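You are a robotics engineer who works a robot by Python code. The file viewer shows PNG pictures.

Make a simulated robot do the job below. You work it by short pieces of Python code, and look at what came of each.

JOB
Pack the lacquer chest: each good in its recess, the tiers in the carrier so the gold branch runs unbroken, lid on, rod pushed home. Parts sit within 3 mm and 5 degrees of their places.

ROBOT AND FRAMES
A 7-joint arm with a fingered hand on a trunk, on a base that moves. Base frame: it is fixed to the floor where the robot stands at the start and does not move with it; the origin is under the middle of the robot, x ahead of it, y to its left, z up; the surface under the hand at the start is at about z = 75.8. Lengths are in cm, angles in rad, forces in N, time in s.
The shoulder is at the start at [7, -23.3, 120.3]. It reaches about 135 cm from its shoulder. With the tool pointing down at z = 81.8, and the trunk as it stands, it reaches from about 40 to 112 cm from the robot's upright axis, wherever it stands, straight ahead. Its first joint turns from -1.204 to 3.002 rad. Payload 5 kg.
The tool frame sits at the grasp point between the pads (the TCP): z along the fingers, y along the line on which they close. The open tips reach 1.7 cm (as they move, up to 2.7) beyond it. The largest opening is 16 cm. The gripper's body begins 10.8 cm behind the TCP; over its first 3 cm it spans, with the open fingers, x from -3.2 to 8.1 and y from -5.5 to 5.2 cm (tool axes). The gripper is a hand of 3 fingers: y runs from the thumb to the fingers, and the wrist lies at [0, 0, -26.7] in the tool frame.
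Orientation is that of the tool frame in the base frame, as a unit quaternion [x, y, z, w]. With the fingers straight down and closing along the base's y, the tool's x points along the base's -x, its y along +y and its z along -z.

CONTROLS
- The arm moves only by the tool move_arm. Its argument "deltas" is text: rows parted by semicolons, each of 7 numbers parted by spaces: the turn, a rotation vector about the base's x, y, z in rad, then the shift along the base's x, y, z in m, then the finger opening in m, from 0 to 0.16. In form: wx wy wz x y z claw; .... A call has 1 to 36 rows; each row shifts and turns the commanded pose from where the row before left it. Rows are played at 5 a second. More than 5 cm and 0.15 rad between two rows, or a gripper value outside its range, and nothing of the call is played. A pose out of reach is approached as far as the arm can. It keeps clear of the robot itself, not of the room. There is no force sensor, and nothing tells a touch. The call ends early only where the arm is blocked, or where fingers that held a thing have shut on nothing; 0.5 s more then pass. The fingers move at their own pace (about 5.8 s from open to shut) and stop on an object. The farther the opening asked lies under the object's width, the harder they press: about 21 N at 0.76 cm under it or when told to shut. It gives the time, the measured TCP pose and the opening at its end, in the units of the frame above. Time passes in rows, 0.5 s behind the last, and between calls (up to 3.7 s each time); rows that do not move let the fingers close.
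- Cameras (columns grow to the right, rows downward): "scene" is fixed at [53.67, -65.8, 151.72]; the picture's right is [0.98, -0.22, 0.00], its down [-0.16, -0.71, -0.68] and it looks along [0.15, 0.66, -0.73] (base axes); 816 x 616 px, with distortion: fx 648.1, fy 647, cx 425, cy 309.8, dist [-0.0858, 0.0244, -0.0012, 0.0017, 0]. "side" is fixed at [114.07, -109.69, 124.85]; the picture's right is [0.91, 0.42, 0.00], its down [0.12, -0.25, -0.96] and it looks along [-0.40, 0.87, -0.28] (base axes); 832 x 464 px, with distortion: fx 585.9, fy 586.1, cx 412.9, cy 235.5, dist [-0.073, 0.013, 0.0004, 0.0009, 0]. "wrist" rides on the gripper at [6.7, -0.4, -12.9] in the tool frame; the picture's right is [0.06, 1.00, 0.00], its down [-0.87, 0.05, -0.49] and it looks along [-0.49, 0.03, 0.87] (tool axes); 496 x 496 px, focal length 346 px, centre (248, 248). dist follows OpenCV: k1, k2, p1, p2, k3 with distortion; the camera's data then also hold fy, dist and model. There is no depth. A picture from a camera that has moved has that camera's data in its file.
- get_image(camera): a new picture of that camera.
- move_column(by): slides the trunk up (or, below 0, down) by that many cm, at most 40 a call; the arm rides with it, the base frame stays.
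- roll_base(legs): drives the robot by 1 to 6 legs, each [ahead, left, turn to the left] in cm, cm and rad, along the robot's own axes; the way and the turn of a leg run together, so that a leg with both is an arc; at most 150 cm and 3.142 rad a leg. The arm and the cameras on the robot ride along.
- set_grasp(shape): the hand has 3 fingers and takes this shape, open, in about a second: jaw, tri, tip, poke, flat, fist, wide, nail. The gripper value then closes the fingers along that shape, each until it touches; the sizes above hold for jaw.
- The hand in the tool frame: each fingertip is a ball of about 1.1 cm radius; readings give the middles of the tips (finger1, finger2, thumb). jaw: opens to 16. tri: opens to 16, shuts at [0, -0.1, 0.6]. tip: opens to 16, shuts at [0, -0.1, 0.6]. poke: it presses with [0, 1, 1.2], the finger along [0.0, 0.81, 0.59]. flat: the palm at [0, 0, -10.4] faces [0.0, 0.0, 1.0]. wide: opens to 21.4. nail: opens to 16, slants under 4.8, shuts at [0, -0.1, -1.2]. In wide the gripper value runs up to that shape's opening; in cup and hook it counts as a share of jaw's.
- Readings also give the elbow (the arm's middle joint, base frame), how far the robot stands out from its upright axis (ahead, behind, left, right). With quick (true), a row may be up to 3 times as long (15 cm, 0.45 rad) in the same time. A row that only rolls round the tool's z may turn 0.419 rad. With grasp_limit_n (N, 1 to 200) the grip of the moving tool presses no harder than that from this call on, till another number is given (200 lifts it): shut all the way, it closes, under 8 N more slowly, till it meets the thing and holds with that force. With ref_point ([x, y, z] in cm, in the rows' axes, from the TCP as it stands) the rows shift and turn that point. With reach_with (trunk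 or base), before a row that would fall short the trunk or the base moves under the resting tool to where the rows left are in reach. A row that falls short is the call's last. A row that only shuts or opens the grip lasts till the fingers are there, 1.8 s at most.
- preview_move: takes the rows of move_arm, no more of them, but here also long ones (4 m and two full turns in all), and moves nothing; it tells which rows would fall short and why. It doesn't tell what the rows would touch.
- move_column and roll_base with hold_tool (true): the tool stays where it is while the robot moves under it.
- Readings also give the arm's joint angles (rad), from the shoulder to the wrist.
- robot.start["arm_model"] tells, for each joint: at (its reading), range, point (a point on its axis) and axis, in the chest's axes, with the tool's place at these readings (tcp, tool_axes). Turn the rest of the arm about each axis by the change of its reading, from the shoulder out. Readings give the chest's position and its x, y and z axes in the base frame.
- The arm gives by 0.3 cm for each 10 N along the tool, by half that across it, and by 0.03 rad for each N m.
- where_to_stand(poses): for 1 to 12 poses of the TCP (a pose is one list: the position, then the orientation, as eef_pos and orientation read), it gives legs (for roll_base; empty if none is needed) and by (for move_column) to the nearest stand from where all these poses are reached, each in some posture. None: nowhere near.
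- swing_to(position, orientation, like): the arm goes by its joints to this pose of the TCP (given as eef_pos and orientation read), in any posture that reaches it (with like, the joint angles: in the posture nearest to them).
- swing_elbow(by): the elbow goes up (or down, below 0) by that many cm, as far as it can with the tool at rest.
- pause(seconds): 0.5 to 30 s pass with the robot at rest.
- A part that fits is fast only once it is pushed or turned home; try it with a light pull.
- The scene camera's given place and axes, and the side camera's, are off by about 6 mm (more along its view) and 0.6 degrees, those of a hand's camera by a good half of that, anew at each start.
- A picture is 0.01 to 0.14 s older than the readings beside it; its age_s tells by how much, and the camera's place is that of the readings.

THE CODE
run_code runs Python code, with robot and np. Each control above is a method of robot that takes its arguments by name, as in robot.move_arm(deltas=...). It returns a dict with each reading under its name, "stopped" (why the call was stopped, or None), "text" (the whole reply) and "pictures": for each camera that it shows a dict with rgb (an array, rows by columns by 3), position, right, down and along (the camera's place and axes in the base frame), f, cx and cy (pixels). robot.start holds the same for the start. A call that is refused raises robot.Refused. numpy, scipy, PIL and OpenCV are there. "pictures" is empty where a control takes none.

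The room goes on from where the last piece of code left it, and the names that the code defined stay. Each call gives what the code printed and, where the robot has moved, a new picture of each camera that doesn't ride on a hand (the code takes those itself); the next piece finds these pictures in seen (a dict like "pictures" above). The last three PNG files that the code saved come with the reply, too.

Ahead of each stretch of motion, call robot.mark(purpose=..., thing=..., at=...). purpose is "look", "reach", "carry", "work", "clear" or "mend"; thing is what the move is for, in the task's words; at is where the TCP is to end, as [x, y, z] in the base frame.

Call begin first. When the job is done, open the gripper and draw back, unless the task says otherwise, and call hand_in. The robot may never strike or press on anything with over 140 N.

Request:
begin()

```text
The code runs in /workdir/runs/start0.
clock: 0.0
eef_pos: [74.85, 11.34, 106.44]
orientation: [0.001, 1.0, -0.001, -0.001]
width: 15.97
shape: jaw
fingertips: [[1.47, 8.91, 0.68], [-1.5, 8.96, 0.72], [-0.03, -9.2, 0.47]]
joint angles: [2.032, 0.157, -1.758, 1.571, -1.461, 0.45, 1.396]
elbow: [57.3, -28.5, 144.53]
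trunk travel left (down, up): [-59.3, 34.7]
robot x, y, heading: [-0.31, 0.49, 0.001]
stands out: [80.5, 28.0, 28.0, 36.5]
chest position: [0.55, -0.2, 120.26]
chest axes: [[1.0, 0.0, -0.005], [0.0, 1.0, 0.0017], [0.005, -0.0017, 1.0]]
at 0 s; pictures: scene, side
```

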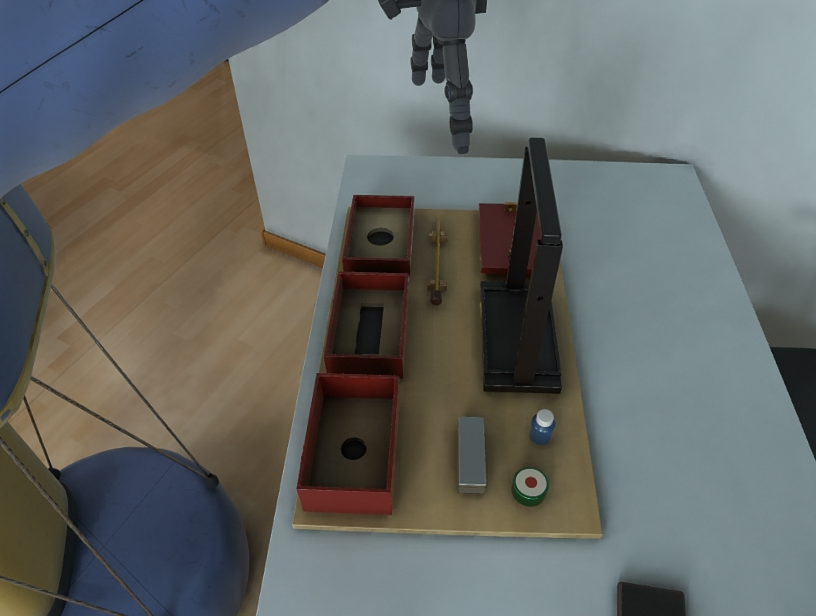

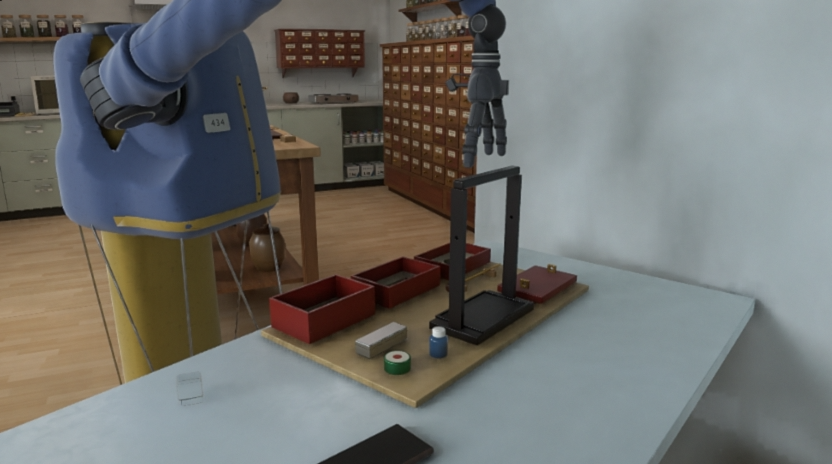

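```python
import cv2, numpy as np
from PIL import Image
print(robot.start.keys())
print(robot.start['text'])
print(robot.start['arm_model'])
for k,v in robot.start['pictures'].items():
    print(k,{a:(b if a!='rgb' else b.shape) for a,b in v.items()})
w=robot.get_image(camera='wrist')
print(w.keys())
W0=w['pictures']['wrist']
print({a:(b if a!='rgb' else b.shape) for a,b in W0.items()})
def save(img,name,box=None,s=1):
    im=Image.fromarray(np.asarray(img).astype(np.uint8))
    if box: im=im.crop(box)
    im=im.resize((int(im.width*s),int(im.height*s)),Image.LANCZOS)
    im.save(name)
S0=robot.start['pictures']['scene'];D0=robot.start['pictures']['side']
save(W0['rgb'],'w0.png',s=2)
save(S0['rgb'],'s0.png',(280,120,620,560),3)
save(D0['rgb'],'d0.png',(250,150,610,420),3.5)
```

```text
dict_keys(['stopped', 'text', 'clock', 'eef_pos', 'orientation', 'width', 'shape', 'fingertips', 'joint angles', 'elbow', 'trunk travel left (down, up)', 'robot x, y, heading', 'stands out', 'chest position', 'chest axes', 'pictures', 'arm_model'])
clock: 0.0
eef_pos: [74.85, 11.34, 106.44]
orientation: [0.001, 1.0, -0.001, -0.001]
width: 15.97
shape: jaw
fingertips: [[1.47, 8.91, 0.68], [-1.5, 8.96, 0.72], [-0.03, -9.2, 0.47]]
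joint angles: [2.032, 0.157, -1.758, 1.571, -1.461, 0.45, 1.396]
elbow: [57.3, -28.5, 144.53]
trunk travel left (down, up): [-59.3, 34.7]
robot x, y, heading: [-0.31, 0.49, 0.001]
stands out: [80.5, 28.0, 28.0, 36.5]
chest position: [0.55, -0.2, 120.26]
chest axes: [[1.0, 0.0, -0.005], [0.0, 1.0, 0.0017], [0.005, -0.0017, 1.0]]
{'at': [2.03069, 0.15656, -1.75772, 1.57167, -1.46119, 0.44977, 1.39714], 'range': [[-1.15192, 2.96706], [-0.40143, 2.56563], [-2.56563, 2.56563], [0.03491, 2.51327], [-1.46608, 1.46608], [-2.00713, 2.00713], [-3.00197, 3.00197]], 'point': [[6.4, -14.33, 0.11], [6.4, -23.12, 0.13], [21.28, -25.74, 7.59], [56.82, -28.18, 24.63], [69.47, 12.4, 22.09], [73.57, 11.67, 13.64], [73.62, 11.65, 8.14]], 'axis': [[0.0, -1.0, 0.0017], [0.4483, -0.0015, -0.8939], [0.8829, -0.1553, 0.4431], [-0.4146, 0.1851, 0.891], [0.8831, -0.1545, 0.443], [0.1729, 0.9849, -0.0013], [0.0088, -0.0029, -1.0]], 'slides': [False, False, False, False, False, False, False], 'tcp': [73.81, 11.59, -13.03], 'tool_axes': [[-1.0, 0.0001, -0.0088], [0.0001, 1.0, -0.0029], [0.0088, -0.0029, -1.0]]}
scene {'position': array([ 53.67, -65.8 , 151.72]), 'right': array([ 0.9761, -0.2173,  0.    ]), 'down': array([-0.1591, -0.7149, -0.6809]), 'along': array([ 0.1479,  0.6646, -0.7324]), 'f': 648.1, 'cx': 425.0, 'cy': 309.8, 'fy': 647.0, 'dist': array([-0.0858,  0.0244, -0.0012,  0.0017,  0.    ]), 'model': 'radial', 'age_s': 0.129, 'rgb': (616, 816, 3)}
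wrist {'position': array([ 68.03,  10.8 , 119.43]), 'right': array([-6.240e-02,  9.981e-01,  4.000e-04]), 'down': array([0.8696, 0.0541, 0.4909]), 'along': array([ 0.4899,  0.031 , -0.8713]), 'f': 345.7, 'cx': 248.0, 'cy': 248.0, 'age_s': 0.132, 'rgb': (496, 496, 3)}
side {'position': array([ 114.07, -109.69,  124.85]), 'right': array([0.9076, 0.4198, 0.    ]), 'down': array([ 0.1156, -0.2499, -0.9614]), 'along': array([-0.4035,  0.8726, -0.2753]), 'f': 585.9, 'cx': 412.9, 'cy': 235.5, 'fy': 586.1, 'dist': array([-0.073 ,  0.013 ,  0.0004,  0.0009,  0.    ]), 'model': 'radial', 'age_s': 0.123, 'rgb': (464, 832, 3)}
dict_keys(['stopped', 'text', 'taken', 'pictures'])
{'position': array([ 68.03,  10.8 , 119.43]), 'right': array([-6.240e-02,  9.981e-01,  4.000e-04]), 'down': array([0.8696, 0.0541, 0.4909]), 'along': array([ 0.4899,  0.031 , -0.8713]), 'f': 345.7, 'cx': 248.0, 'cy': 248.0, 'age_s': 0.132, 'rgb': (496, 496, 3)}
at 0 s; pictures: w0.png, s0.png, d0.png
```

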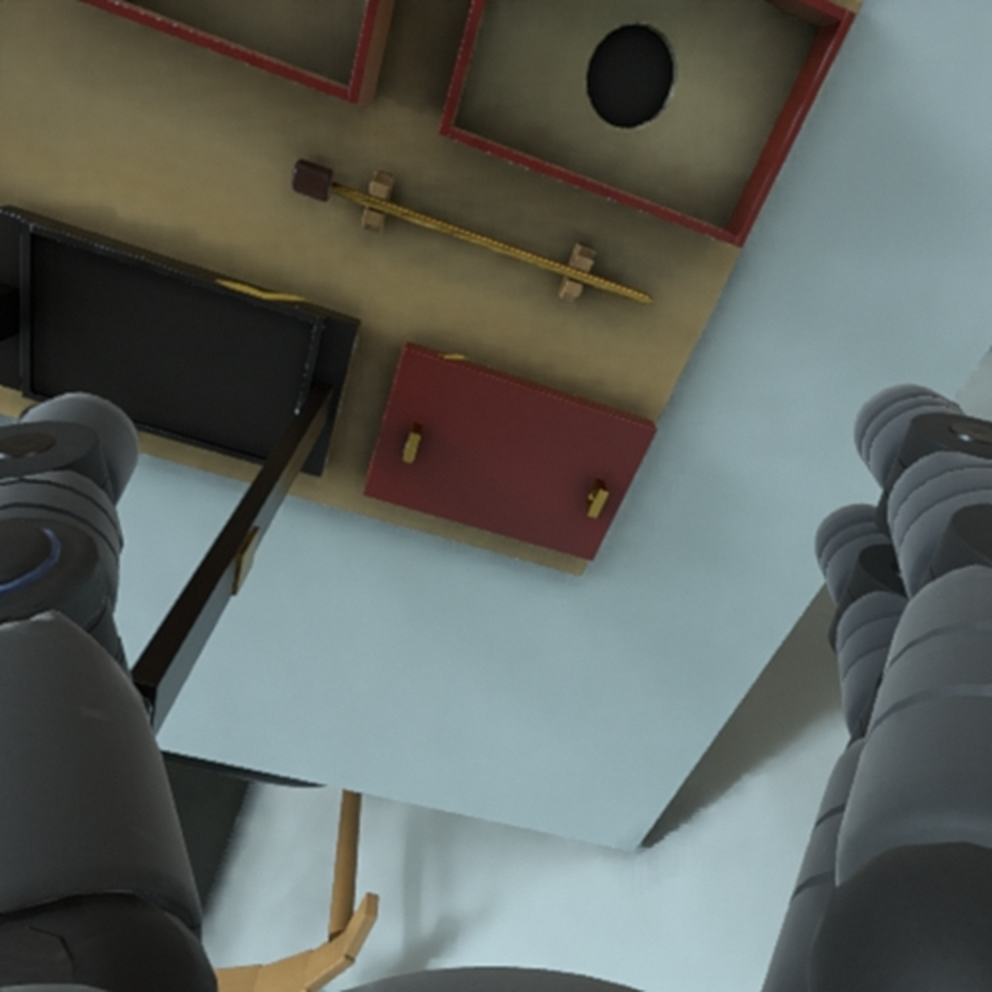

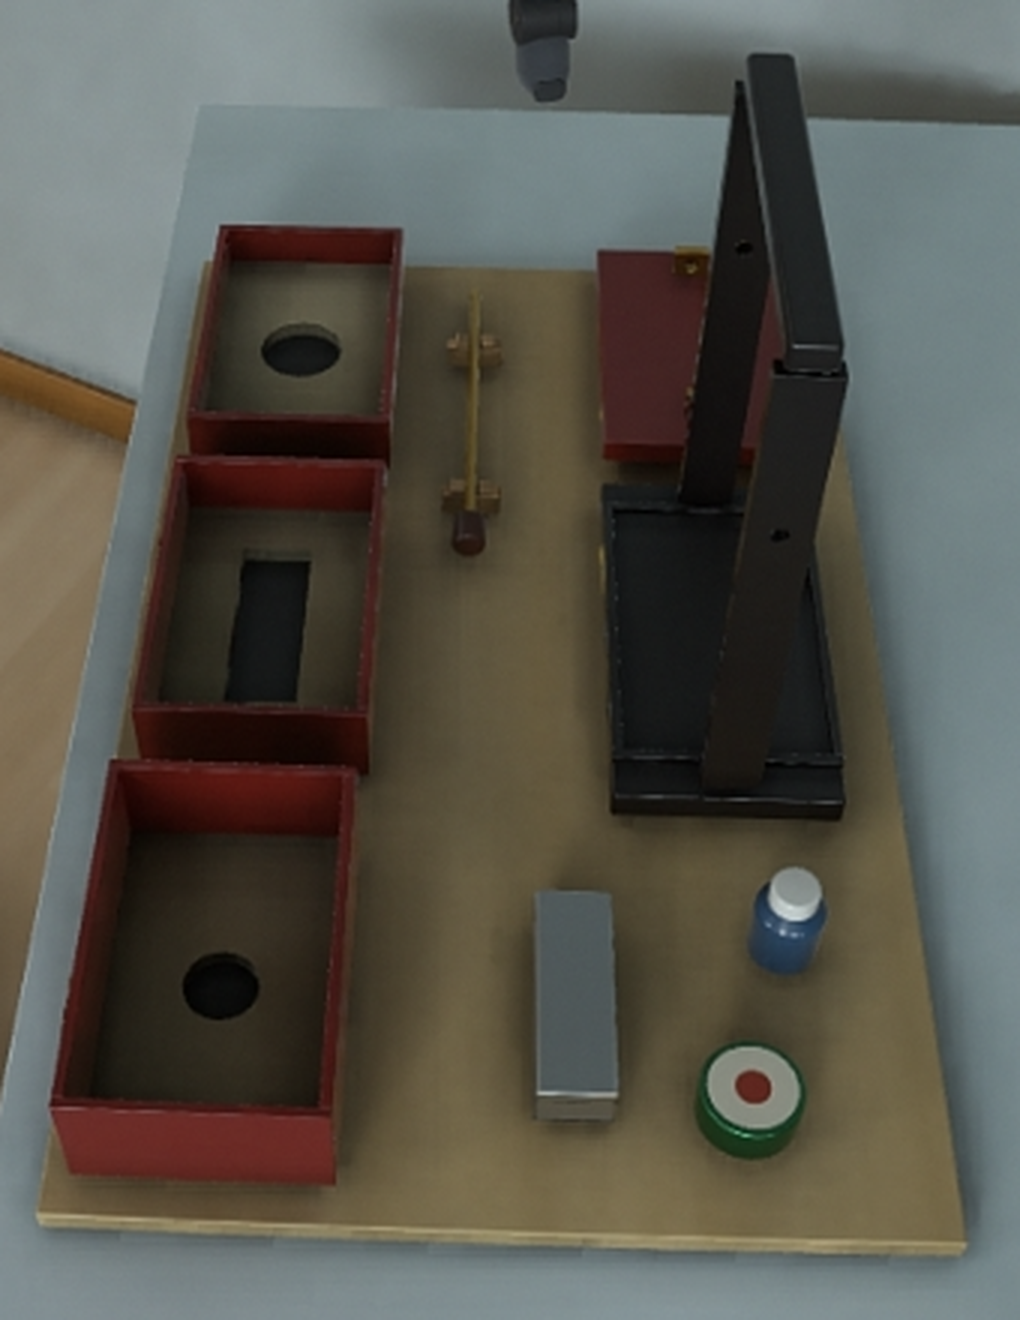

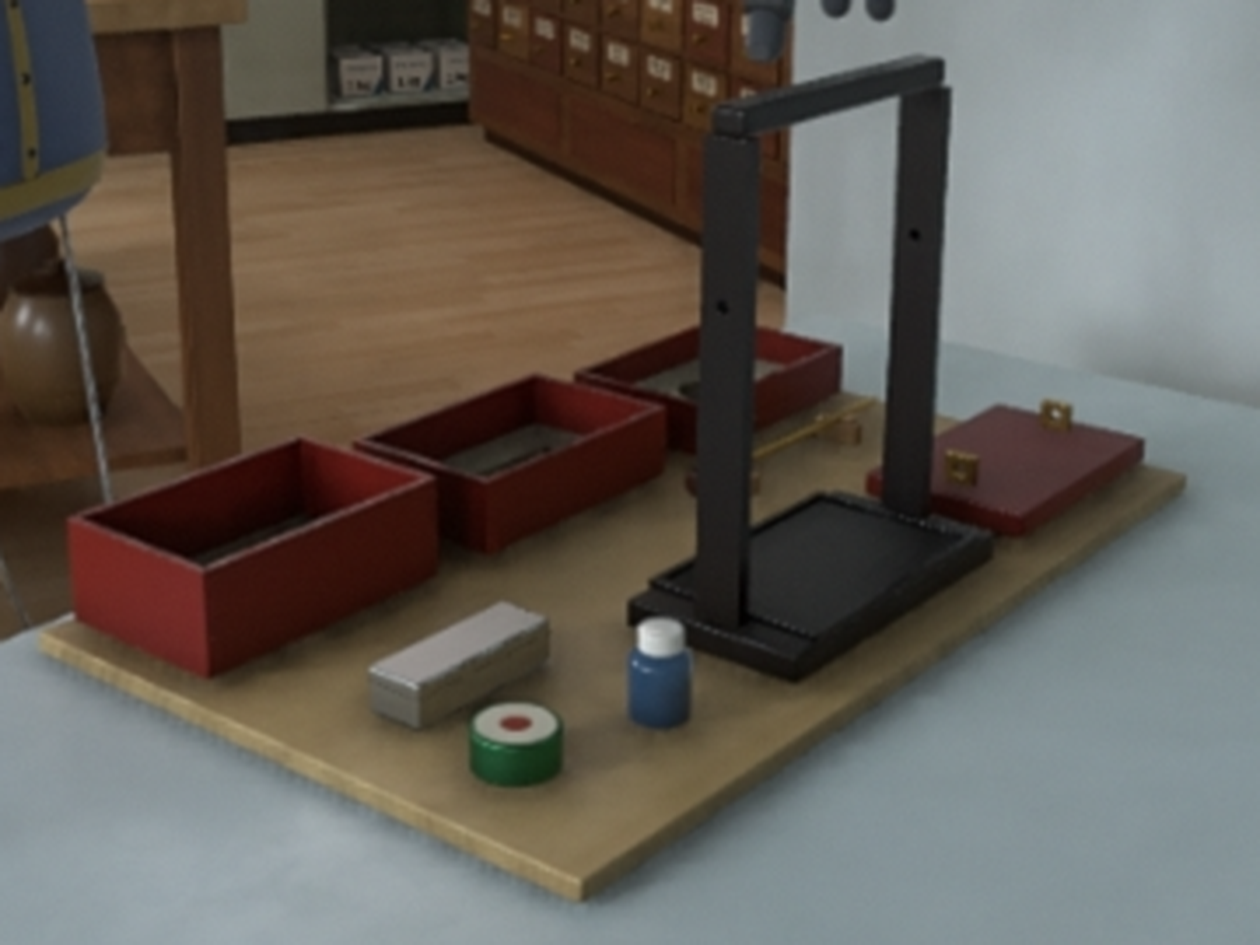

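```python
from scipy.spatial.transform import Rotation as Rot
from scipy.optimize import least_squares
from PIL import ImageDraw
def grab(cam,n=6):
    acc=None
    for i in range(n):
        p=robot.get_image(camera=cam)['pictures'][cam]
        a=p['rgb'].astype(np.float32)
        acc=a if acc is None else acc+a
    q=dict(p); q['rgb']=acc/n
    return q
S0=grab('scene',10);D0=grab('side',10);W0=grab('wrist',10)
print(np.abs(S0['rgb']-robot.start['pictures']['scene']['rgb']).mean())
def camR(c): 
    M=np.array([c['right'],c['down'],c['along']],float)
    u,s,vt=np.linalg.svd(M); return u@vt
def K(c): return np.array([[c['f'],0,c['cx']],[0,c.get('fy',c['f']),c['cy']],[0,0,1.]])
def dist(c): return np.array(c.get('dist',np.zeros(5)),float)
def proj(c,P):
    P=np.atleast_2d(np.array(P,float))
    X=(P-c['position'])@camR(c).T
    x=X[:,0]/X[:,2];y=X[:,1]/X[:,2]
    k1,k2,p1,p2,k3=dist(c)
    r2=x*x+y*y; rad=1+k1*r2+k2*r2**2+k3*r2**3
    xd=x*rad+2*p1*x*y+p2*(r2+2*x*x); yd=y*rad+p1*(r2+2*y*y)+2*p2*x*y
    return np.stack([c['f']*xd+c['cx'],c.get('fy',c['f'])*yd+c['cy']],1)
def ray(c,uv):
    n=cv2.undistortPoints(np.array(uv,float).reshape(1,1,2),K(c),dist(c)).ravel()
    d=camR(c).T@np.array([n[0],n[1],1.]); return d/np.linalg.norm(d)
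def onz(c,uv,z):
    d=ray(c,uv); return c['position']+d*(z-c['position'][2])/d[2]
def tri(*obs):
    A=np.zeros((3,3));b=np.zeros(3)
    for c,uv in obs:
        d=ray(c,uv);M=np.eye(3)-np.outer(d,d);A+=M;b+=M@c['position']
    P=np.linalg.solve(A,b)
    return P,[np.round(proj(c,P)[0]-uv,1) for c,uv in obs]
def zoom(c,box,s,name,gamma=0.7,step=10,pts=None,lines=None):
    img=c['rgb'] if isinstance(c,dict) else c
    a=(np.clip(np.asarray(img,float)/255,0,1)**gamma*255).astype(np.uint8)
    x0,y0,x1,y1=box
    im=Image.fromarray(a).crop(box).resize((int((x1-x0)*s),int((y1-y0)*s)),Image.BICUBIC)
    d=ImageDraw.Draw(im)
    f=lambda u,v:((u-x0+0.5)*s,(v-y0+0.5)*s)
    if step:
        for u in range((x0//step+1)*step,x1,step):
            X=f(u,0)[0]; d.line([(X,0),(X,8)],fill=(255,255,0)); d.text((X-8,9),str(u),fill=(255,255,0))
            for v in range((y0//step+1)*step,y1,step):
                d.point(f(u,v),fill=(0,255,255))
        for v in range((y0//step+1)*step,y1,step):
            Y=f(0,v)[1]; d.line([(0,Y),(8,Y)],fill=(255,255,0)); d.text((9,Y-5),str(v),fill=(255,255,0))
    if pts is not None:
        for u,v in pts:
            X,Y=f(u,v); d.ellipse([X-2,Y-2,X+2,Y+2],outline=(0,255,0))
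    if lines is not None:
        for L in lines:
            d.line([f(*p) for p in L],fill=(0,255,0),width=1)
    im.save(name)
np.set_printoptions(precision=3,suppress=True,linewidth=150)
zoom(S0,(285,360,435,540),7,'a.png')
zoom(S0,(315,185,465,385),6,'b.png')
zoom(D0,(255,235,455,355),7,'c.png')
```

```text
0.6408414
at 0 s; pictures: a.png, b.png, c.png
```

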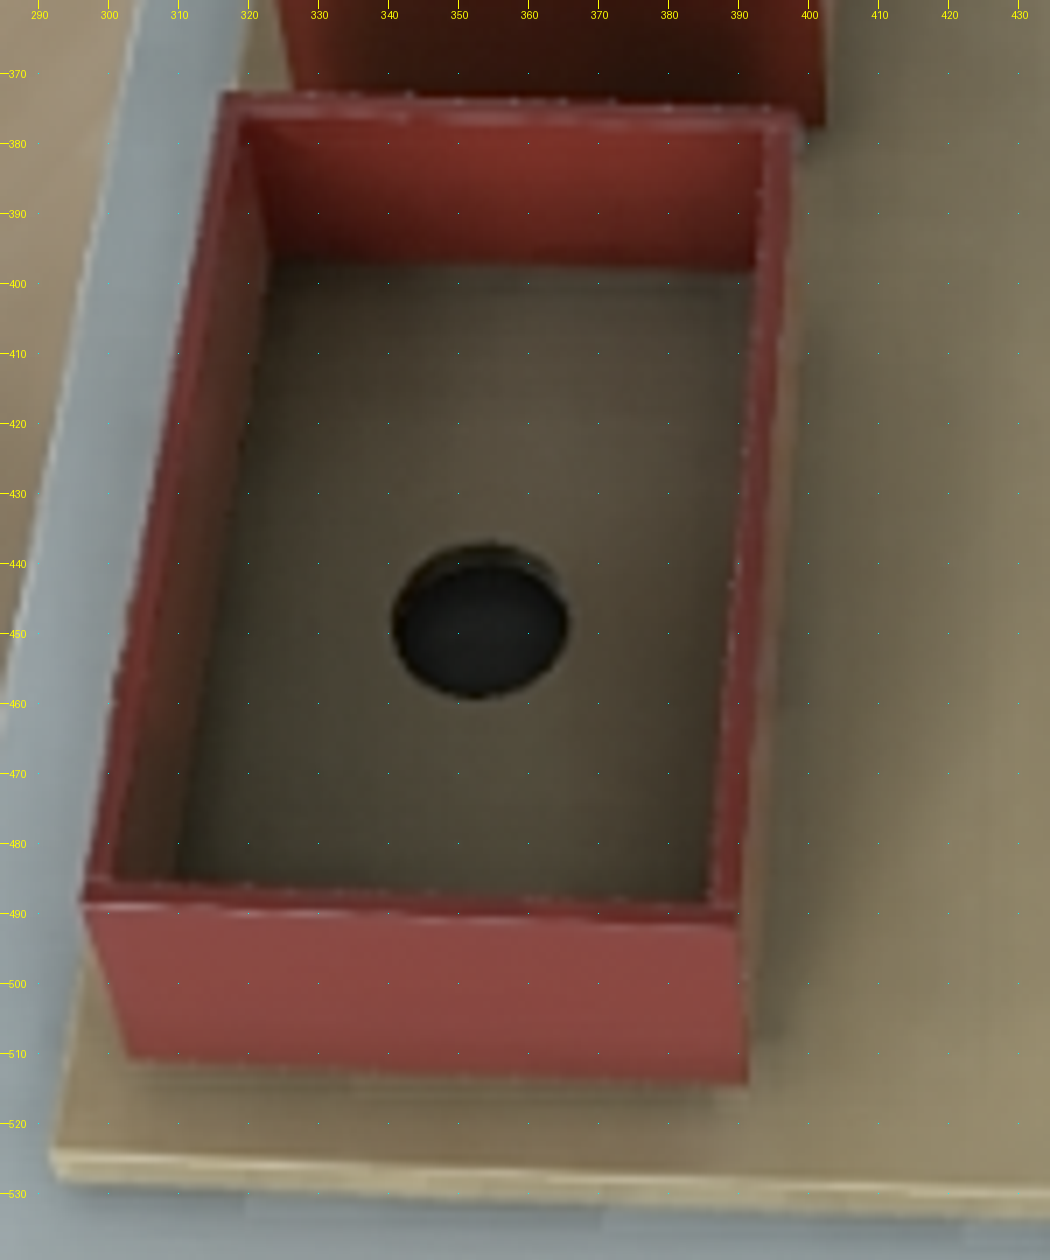

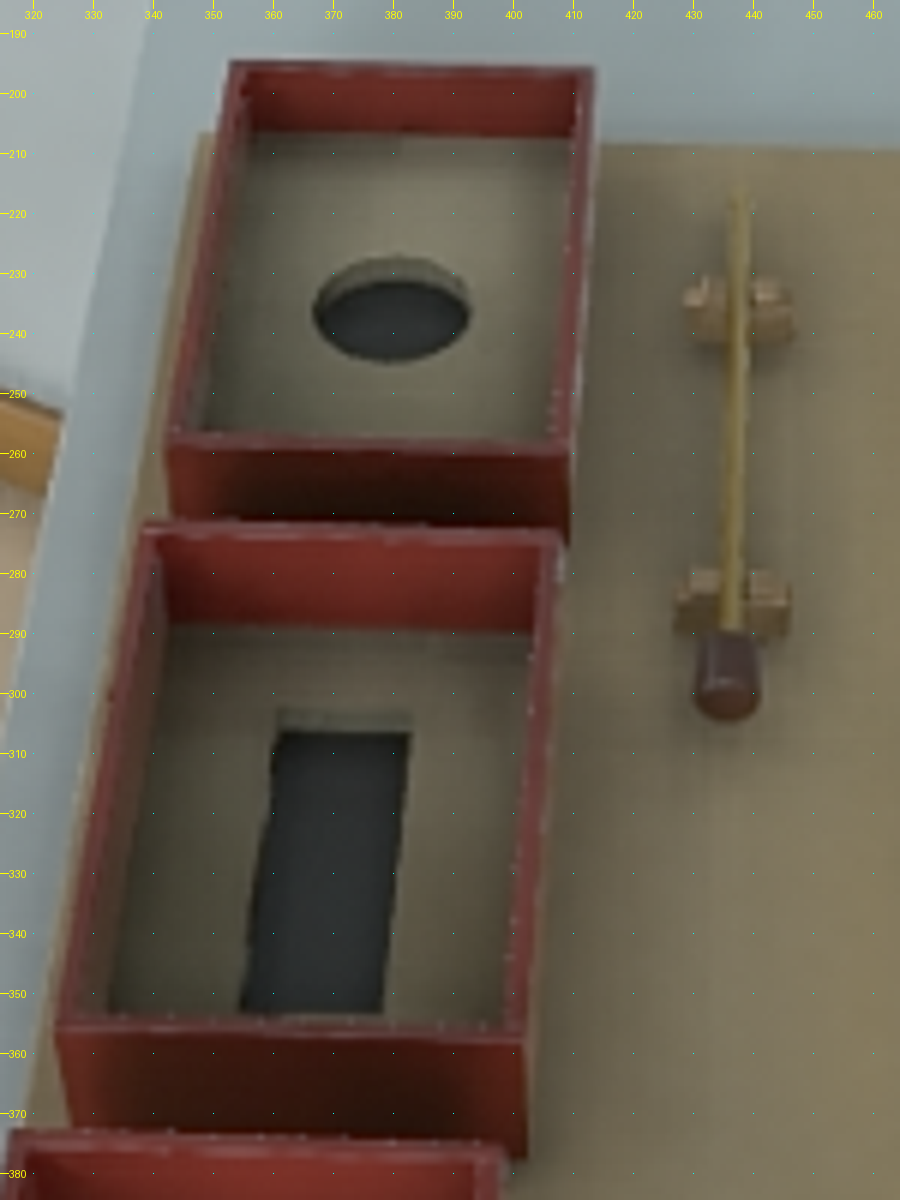

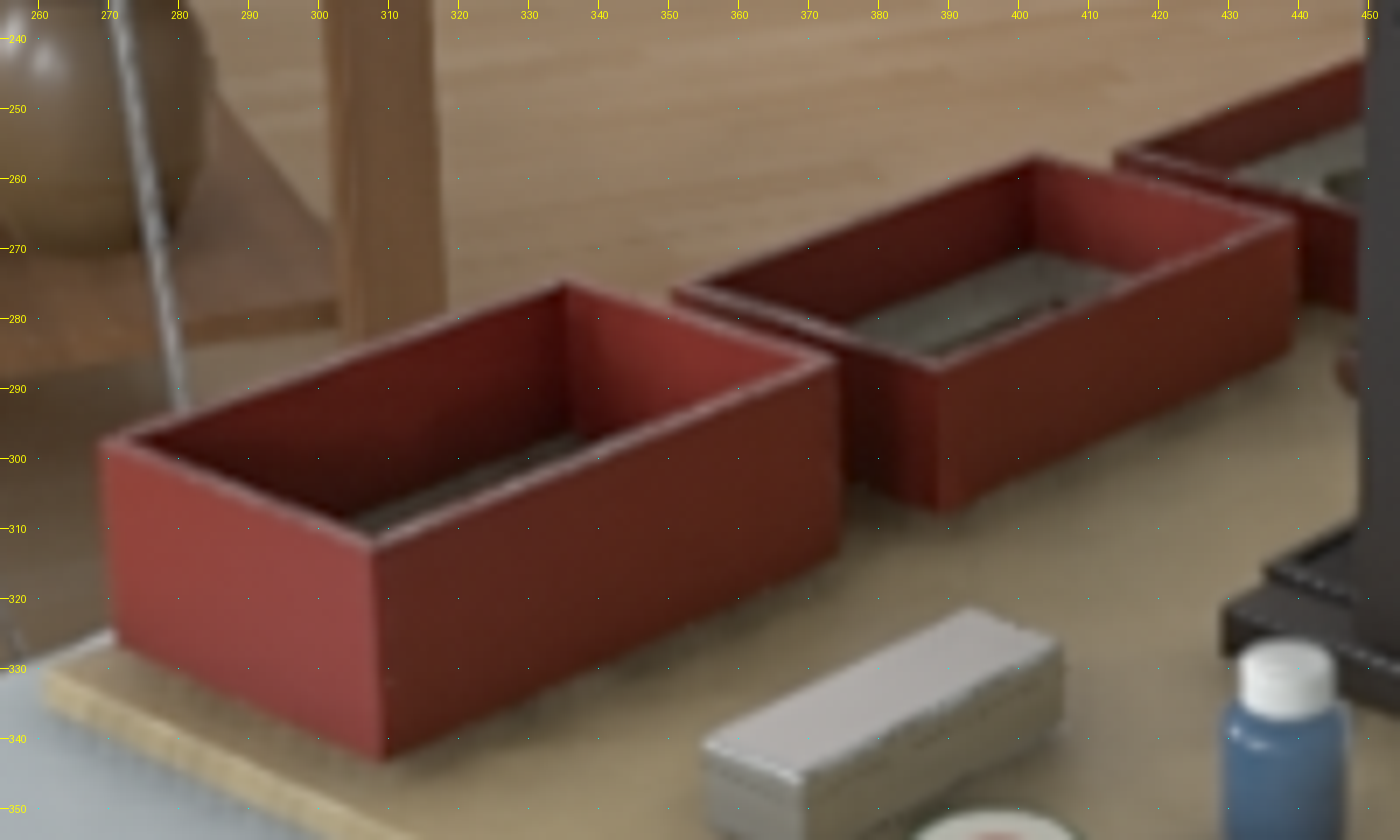

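```python
zoom(S0,(465,130,585,400),5,'a.png',gamma=0.55)
zoom(S0,(445,370,615,550),7,'b.png',gamma=0.6)
zoom(D0,(415,155,600,355),7,'c.png',gamma=0.55)
```

```text
at 0 s; pictures: a.png, b.png, c.png
```

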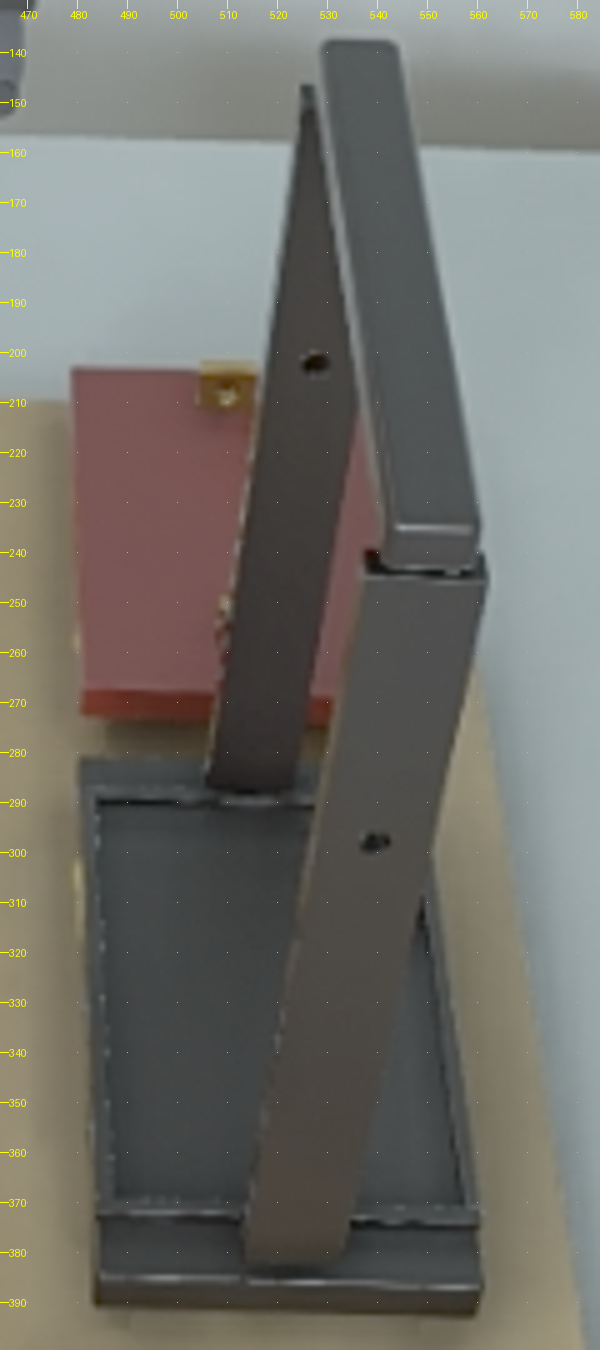

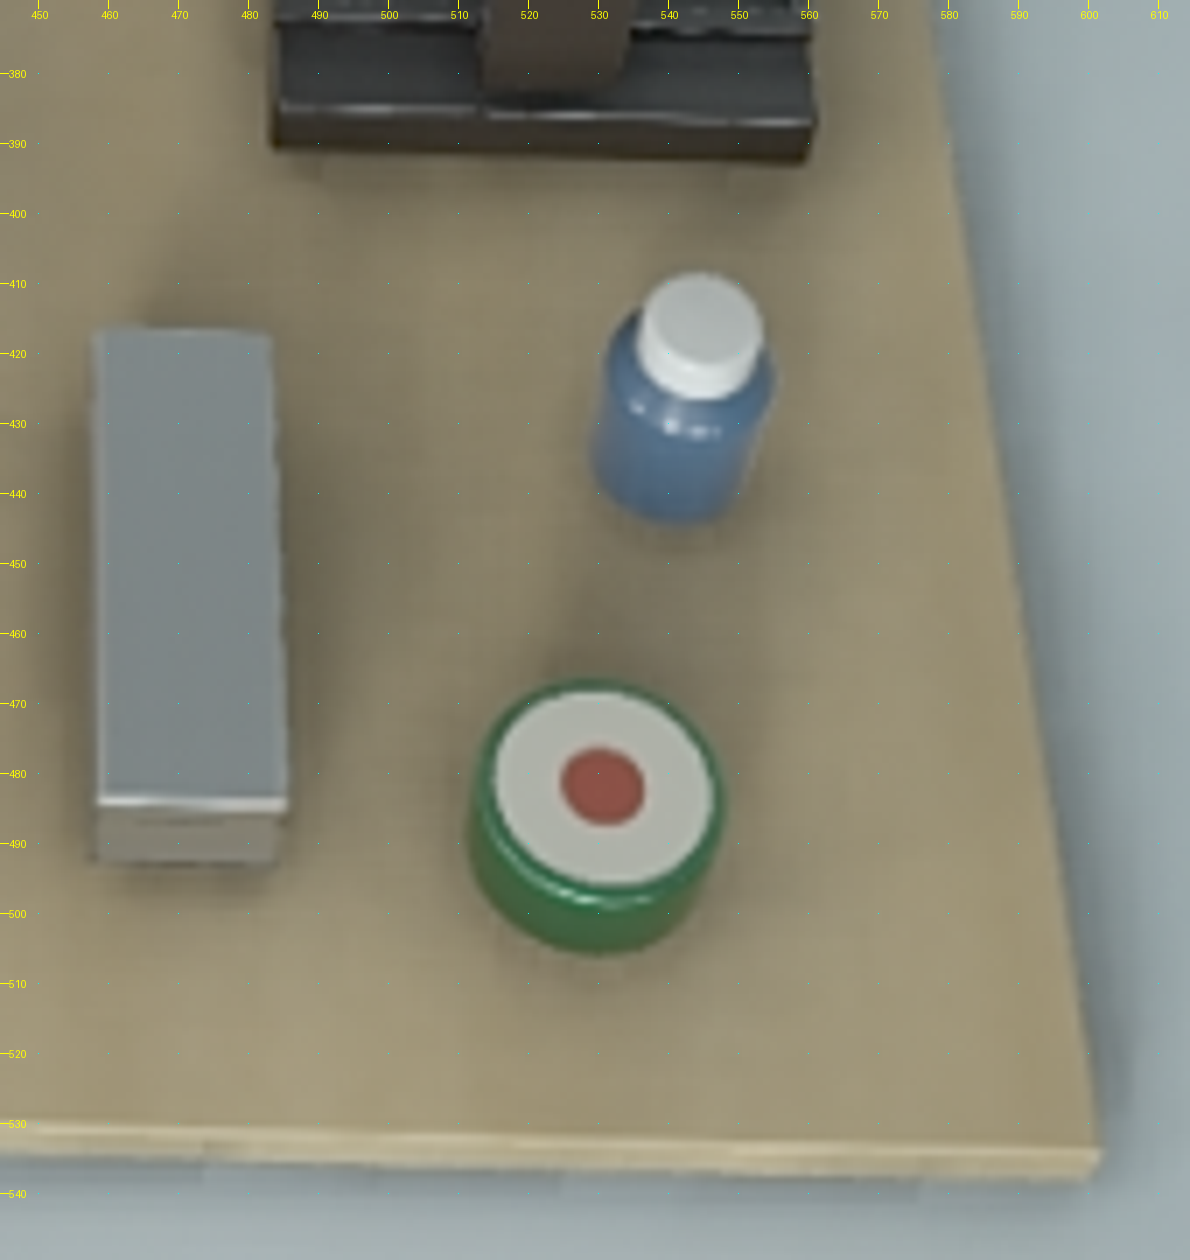

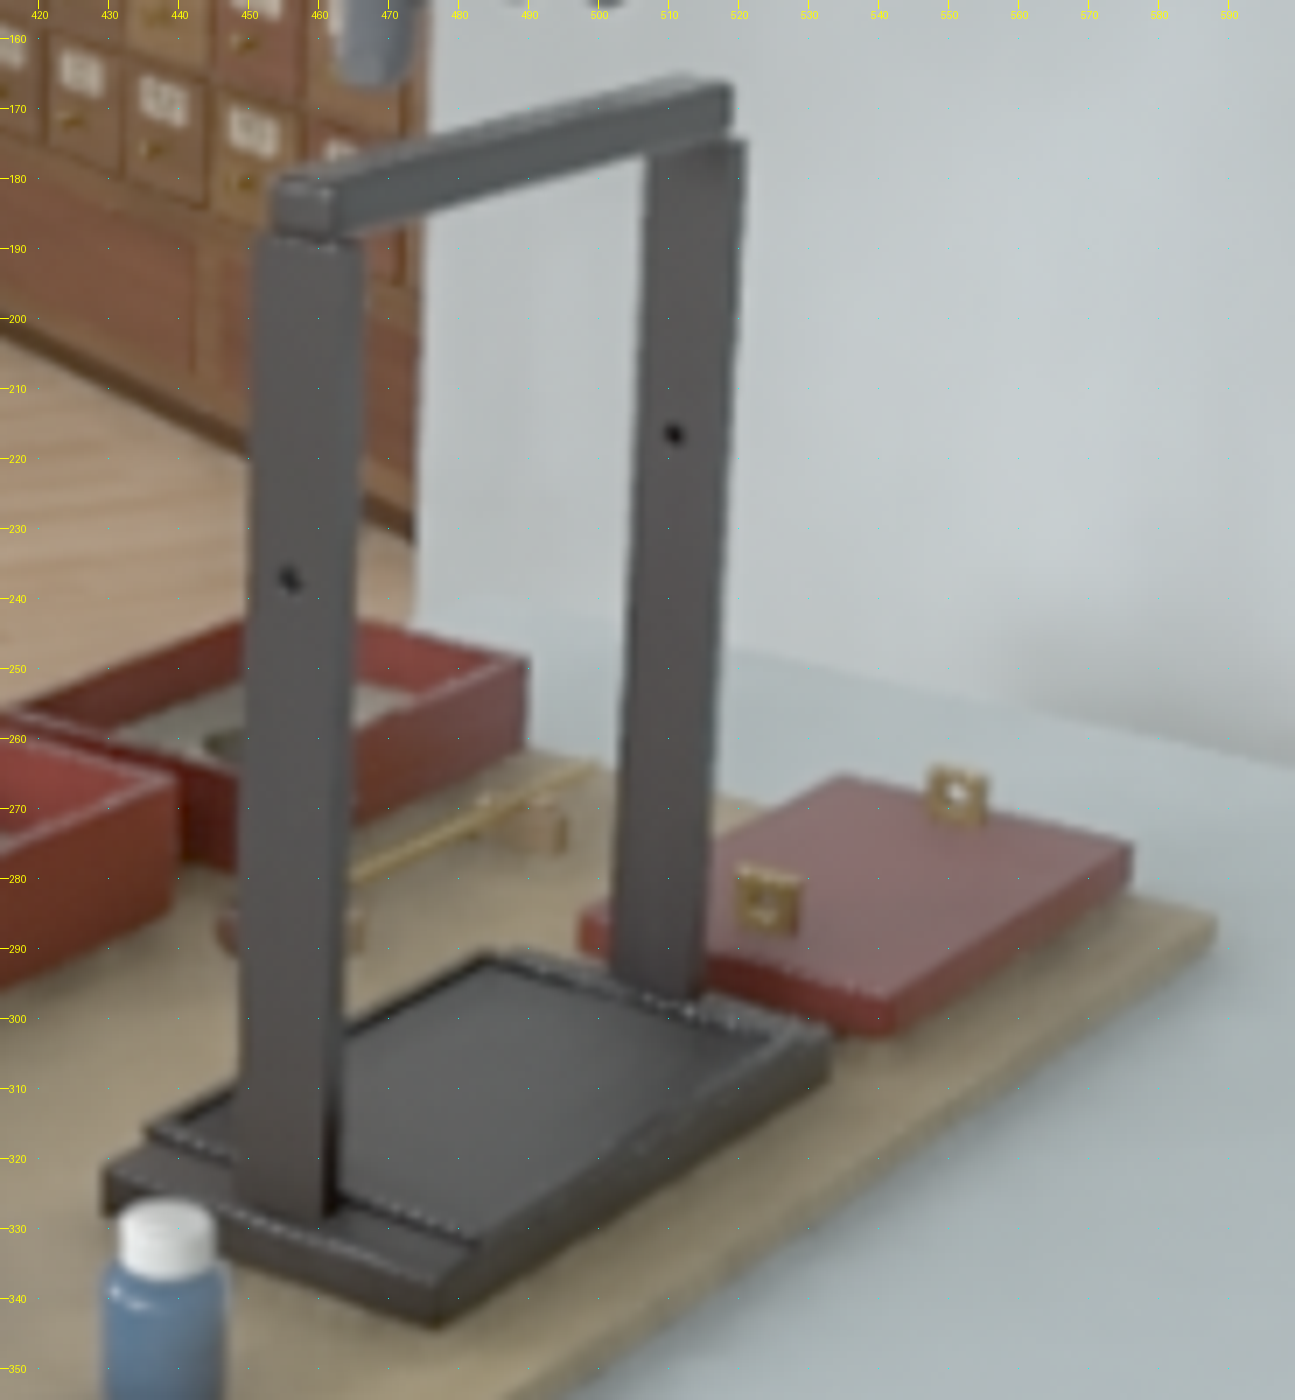

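```python
zoom(W0,(0,0,250,200),6,'a.png',gamma=0.55)
zoom(W0,(170,0,440,300),5,'b.png',gamma=0.6)
zoom(D0,(340,310,470,415),9,'c.png',gamma=0.7)
```

```text
at 0 s; pictures: a.png, b.png, c.png
```

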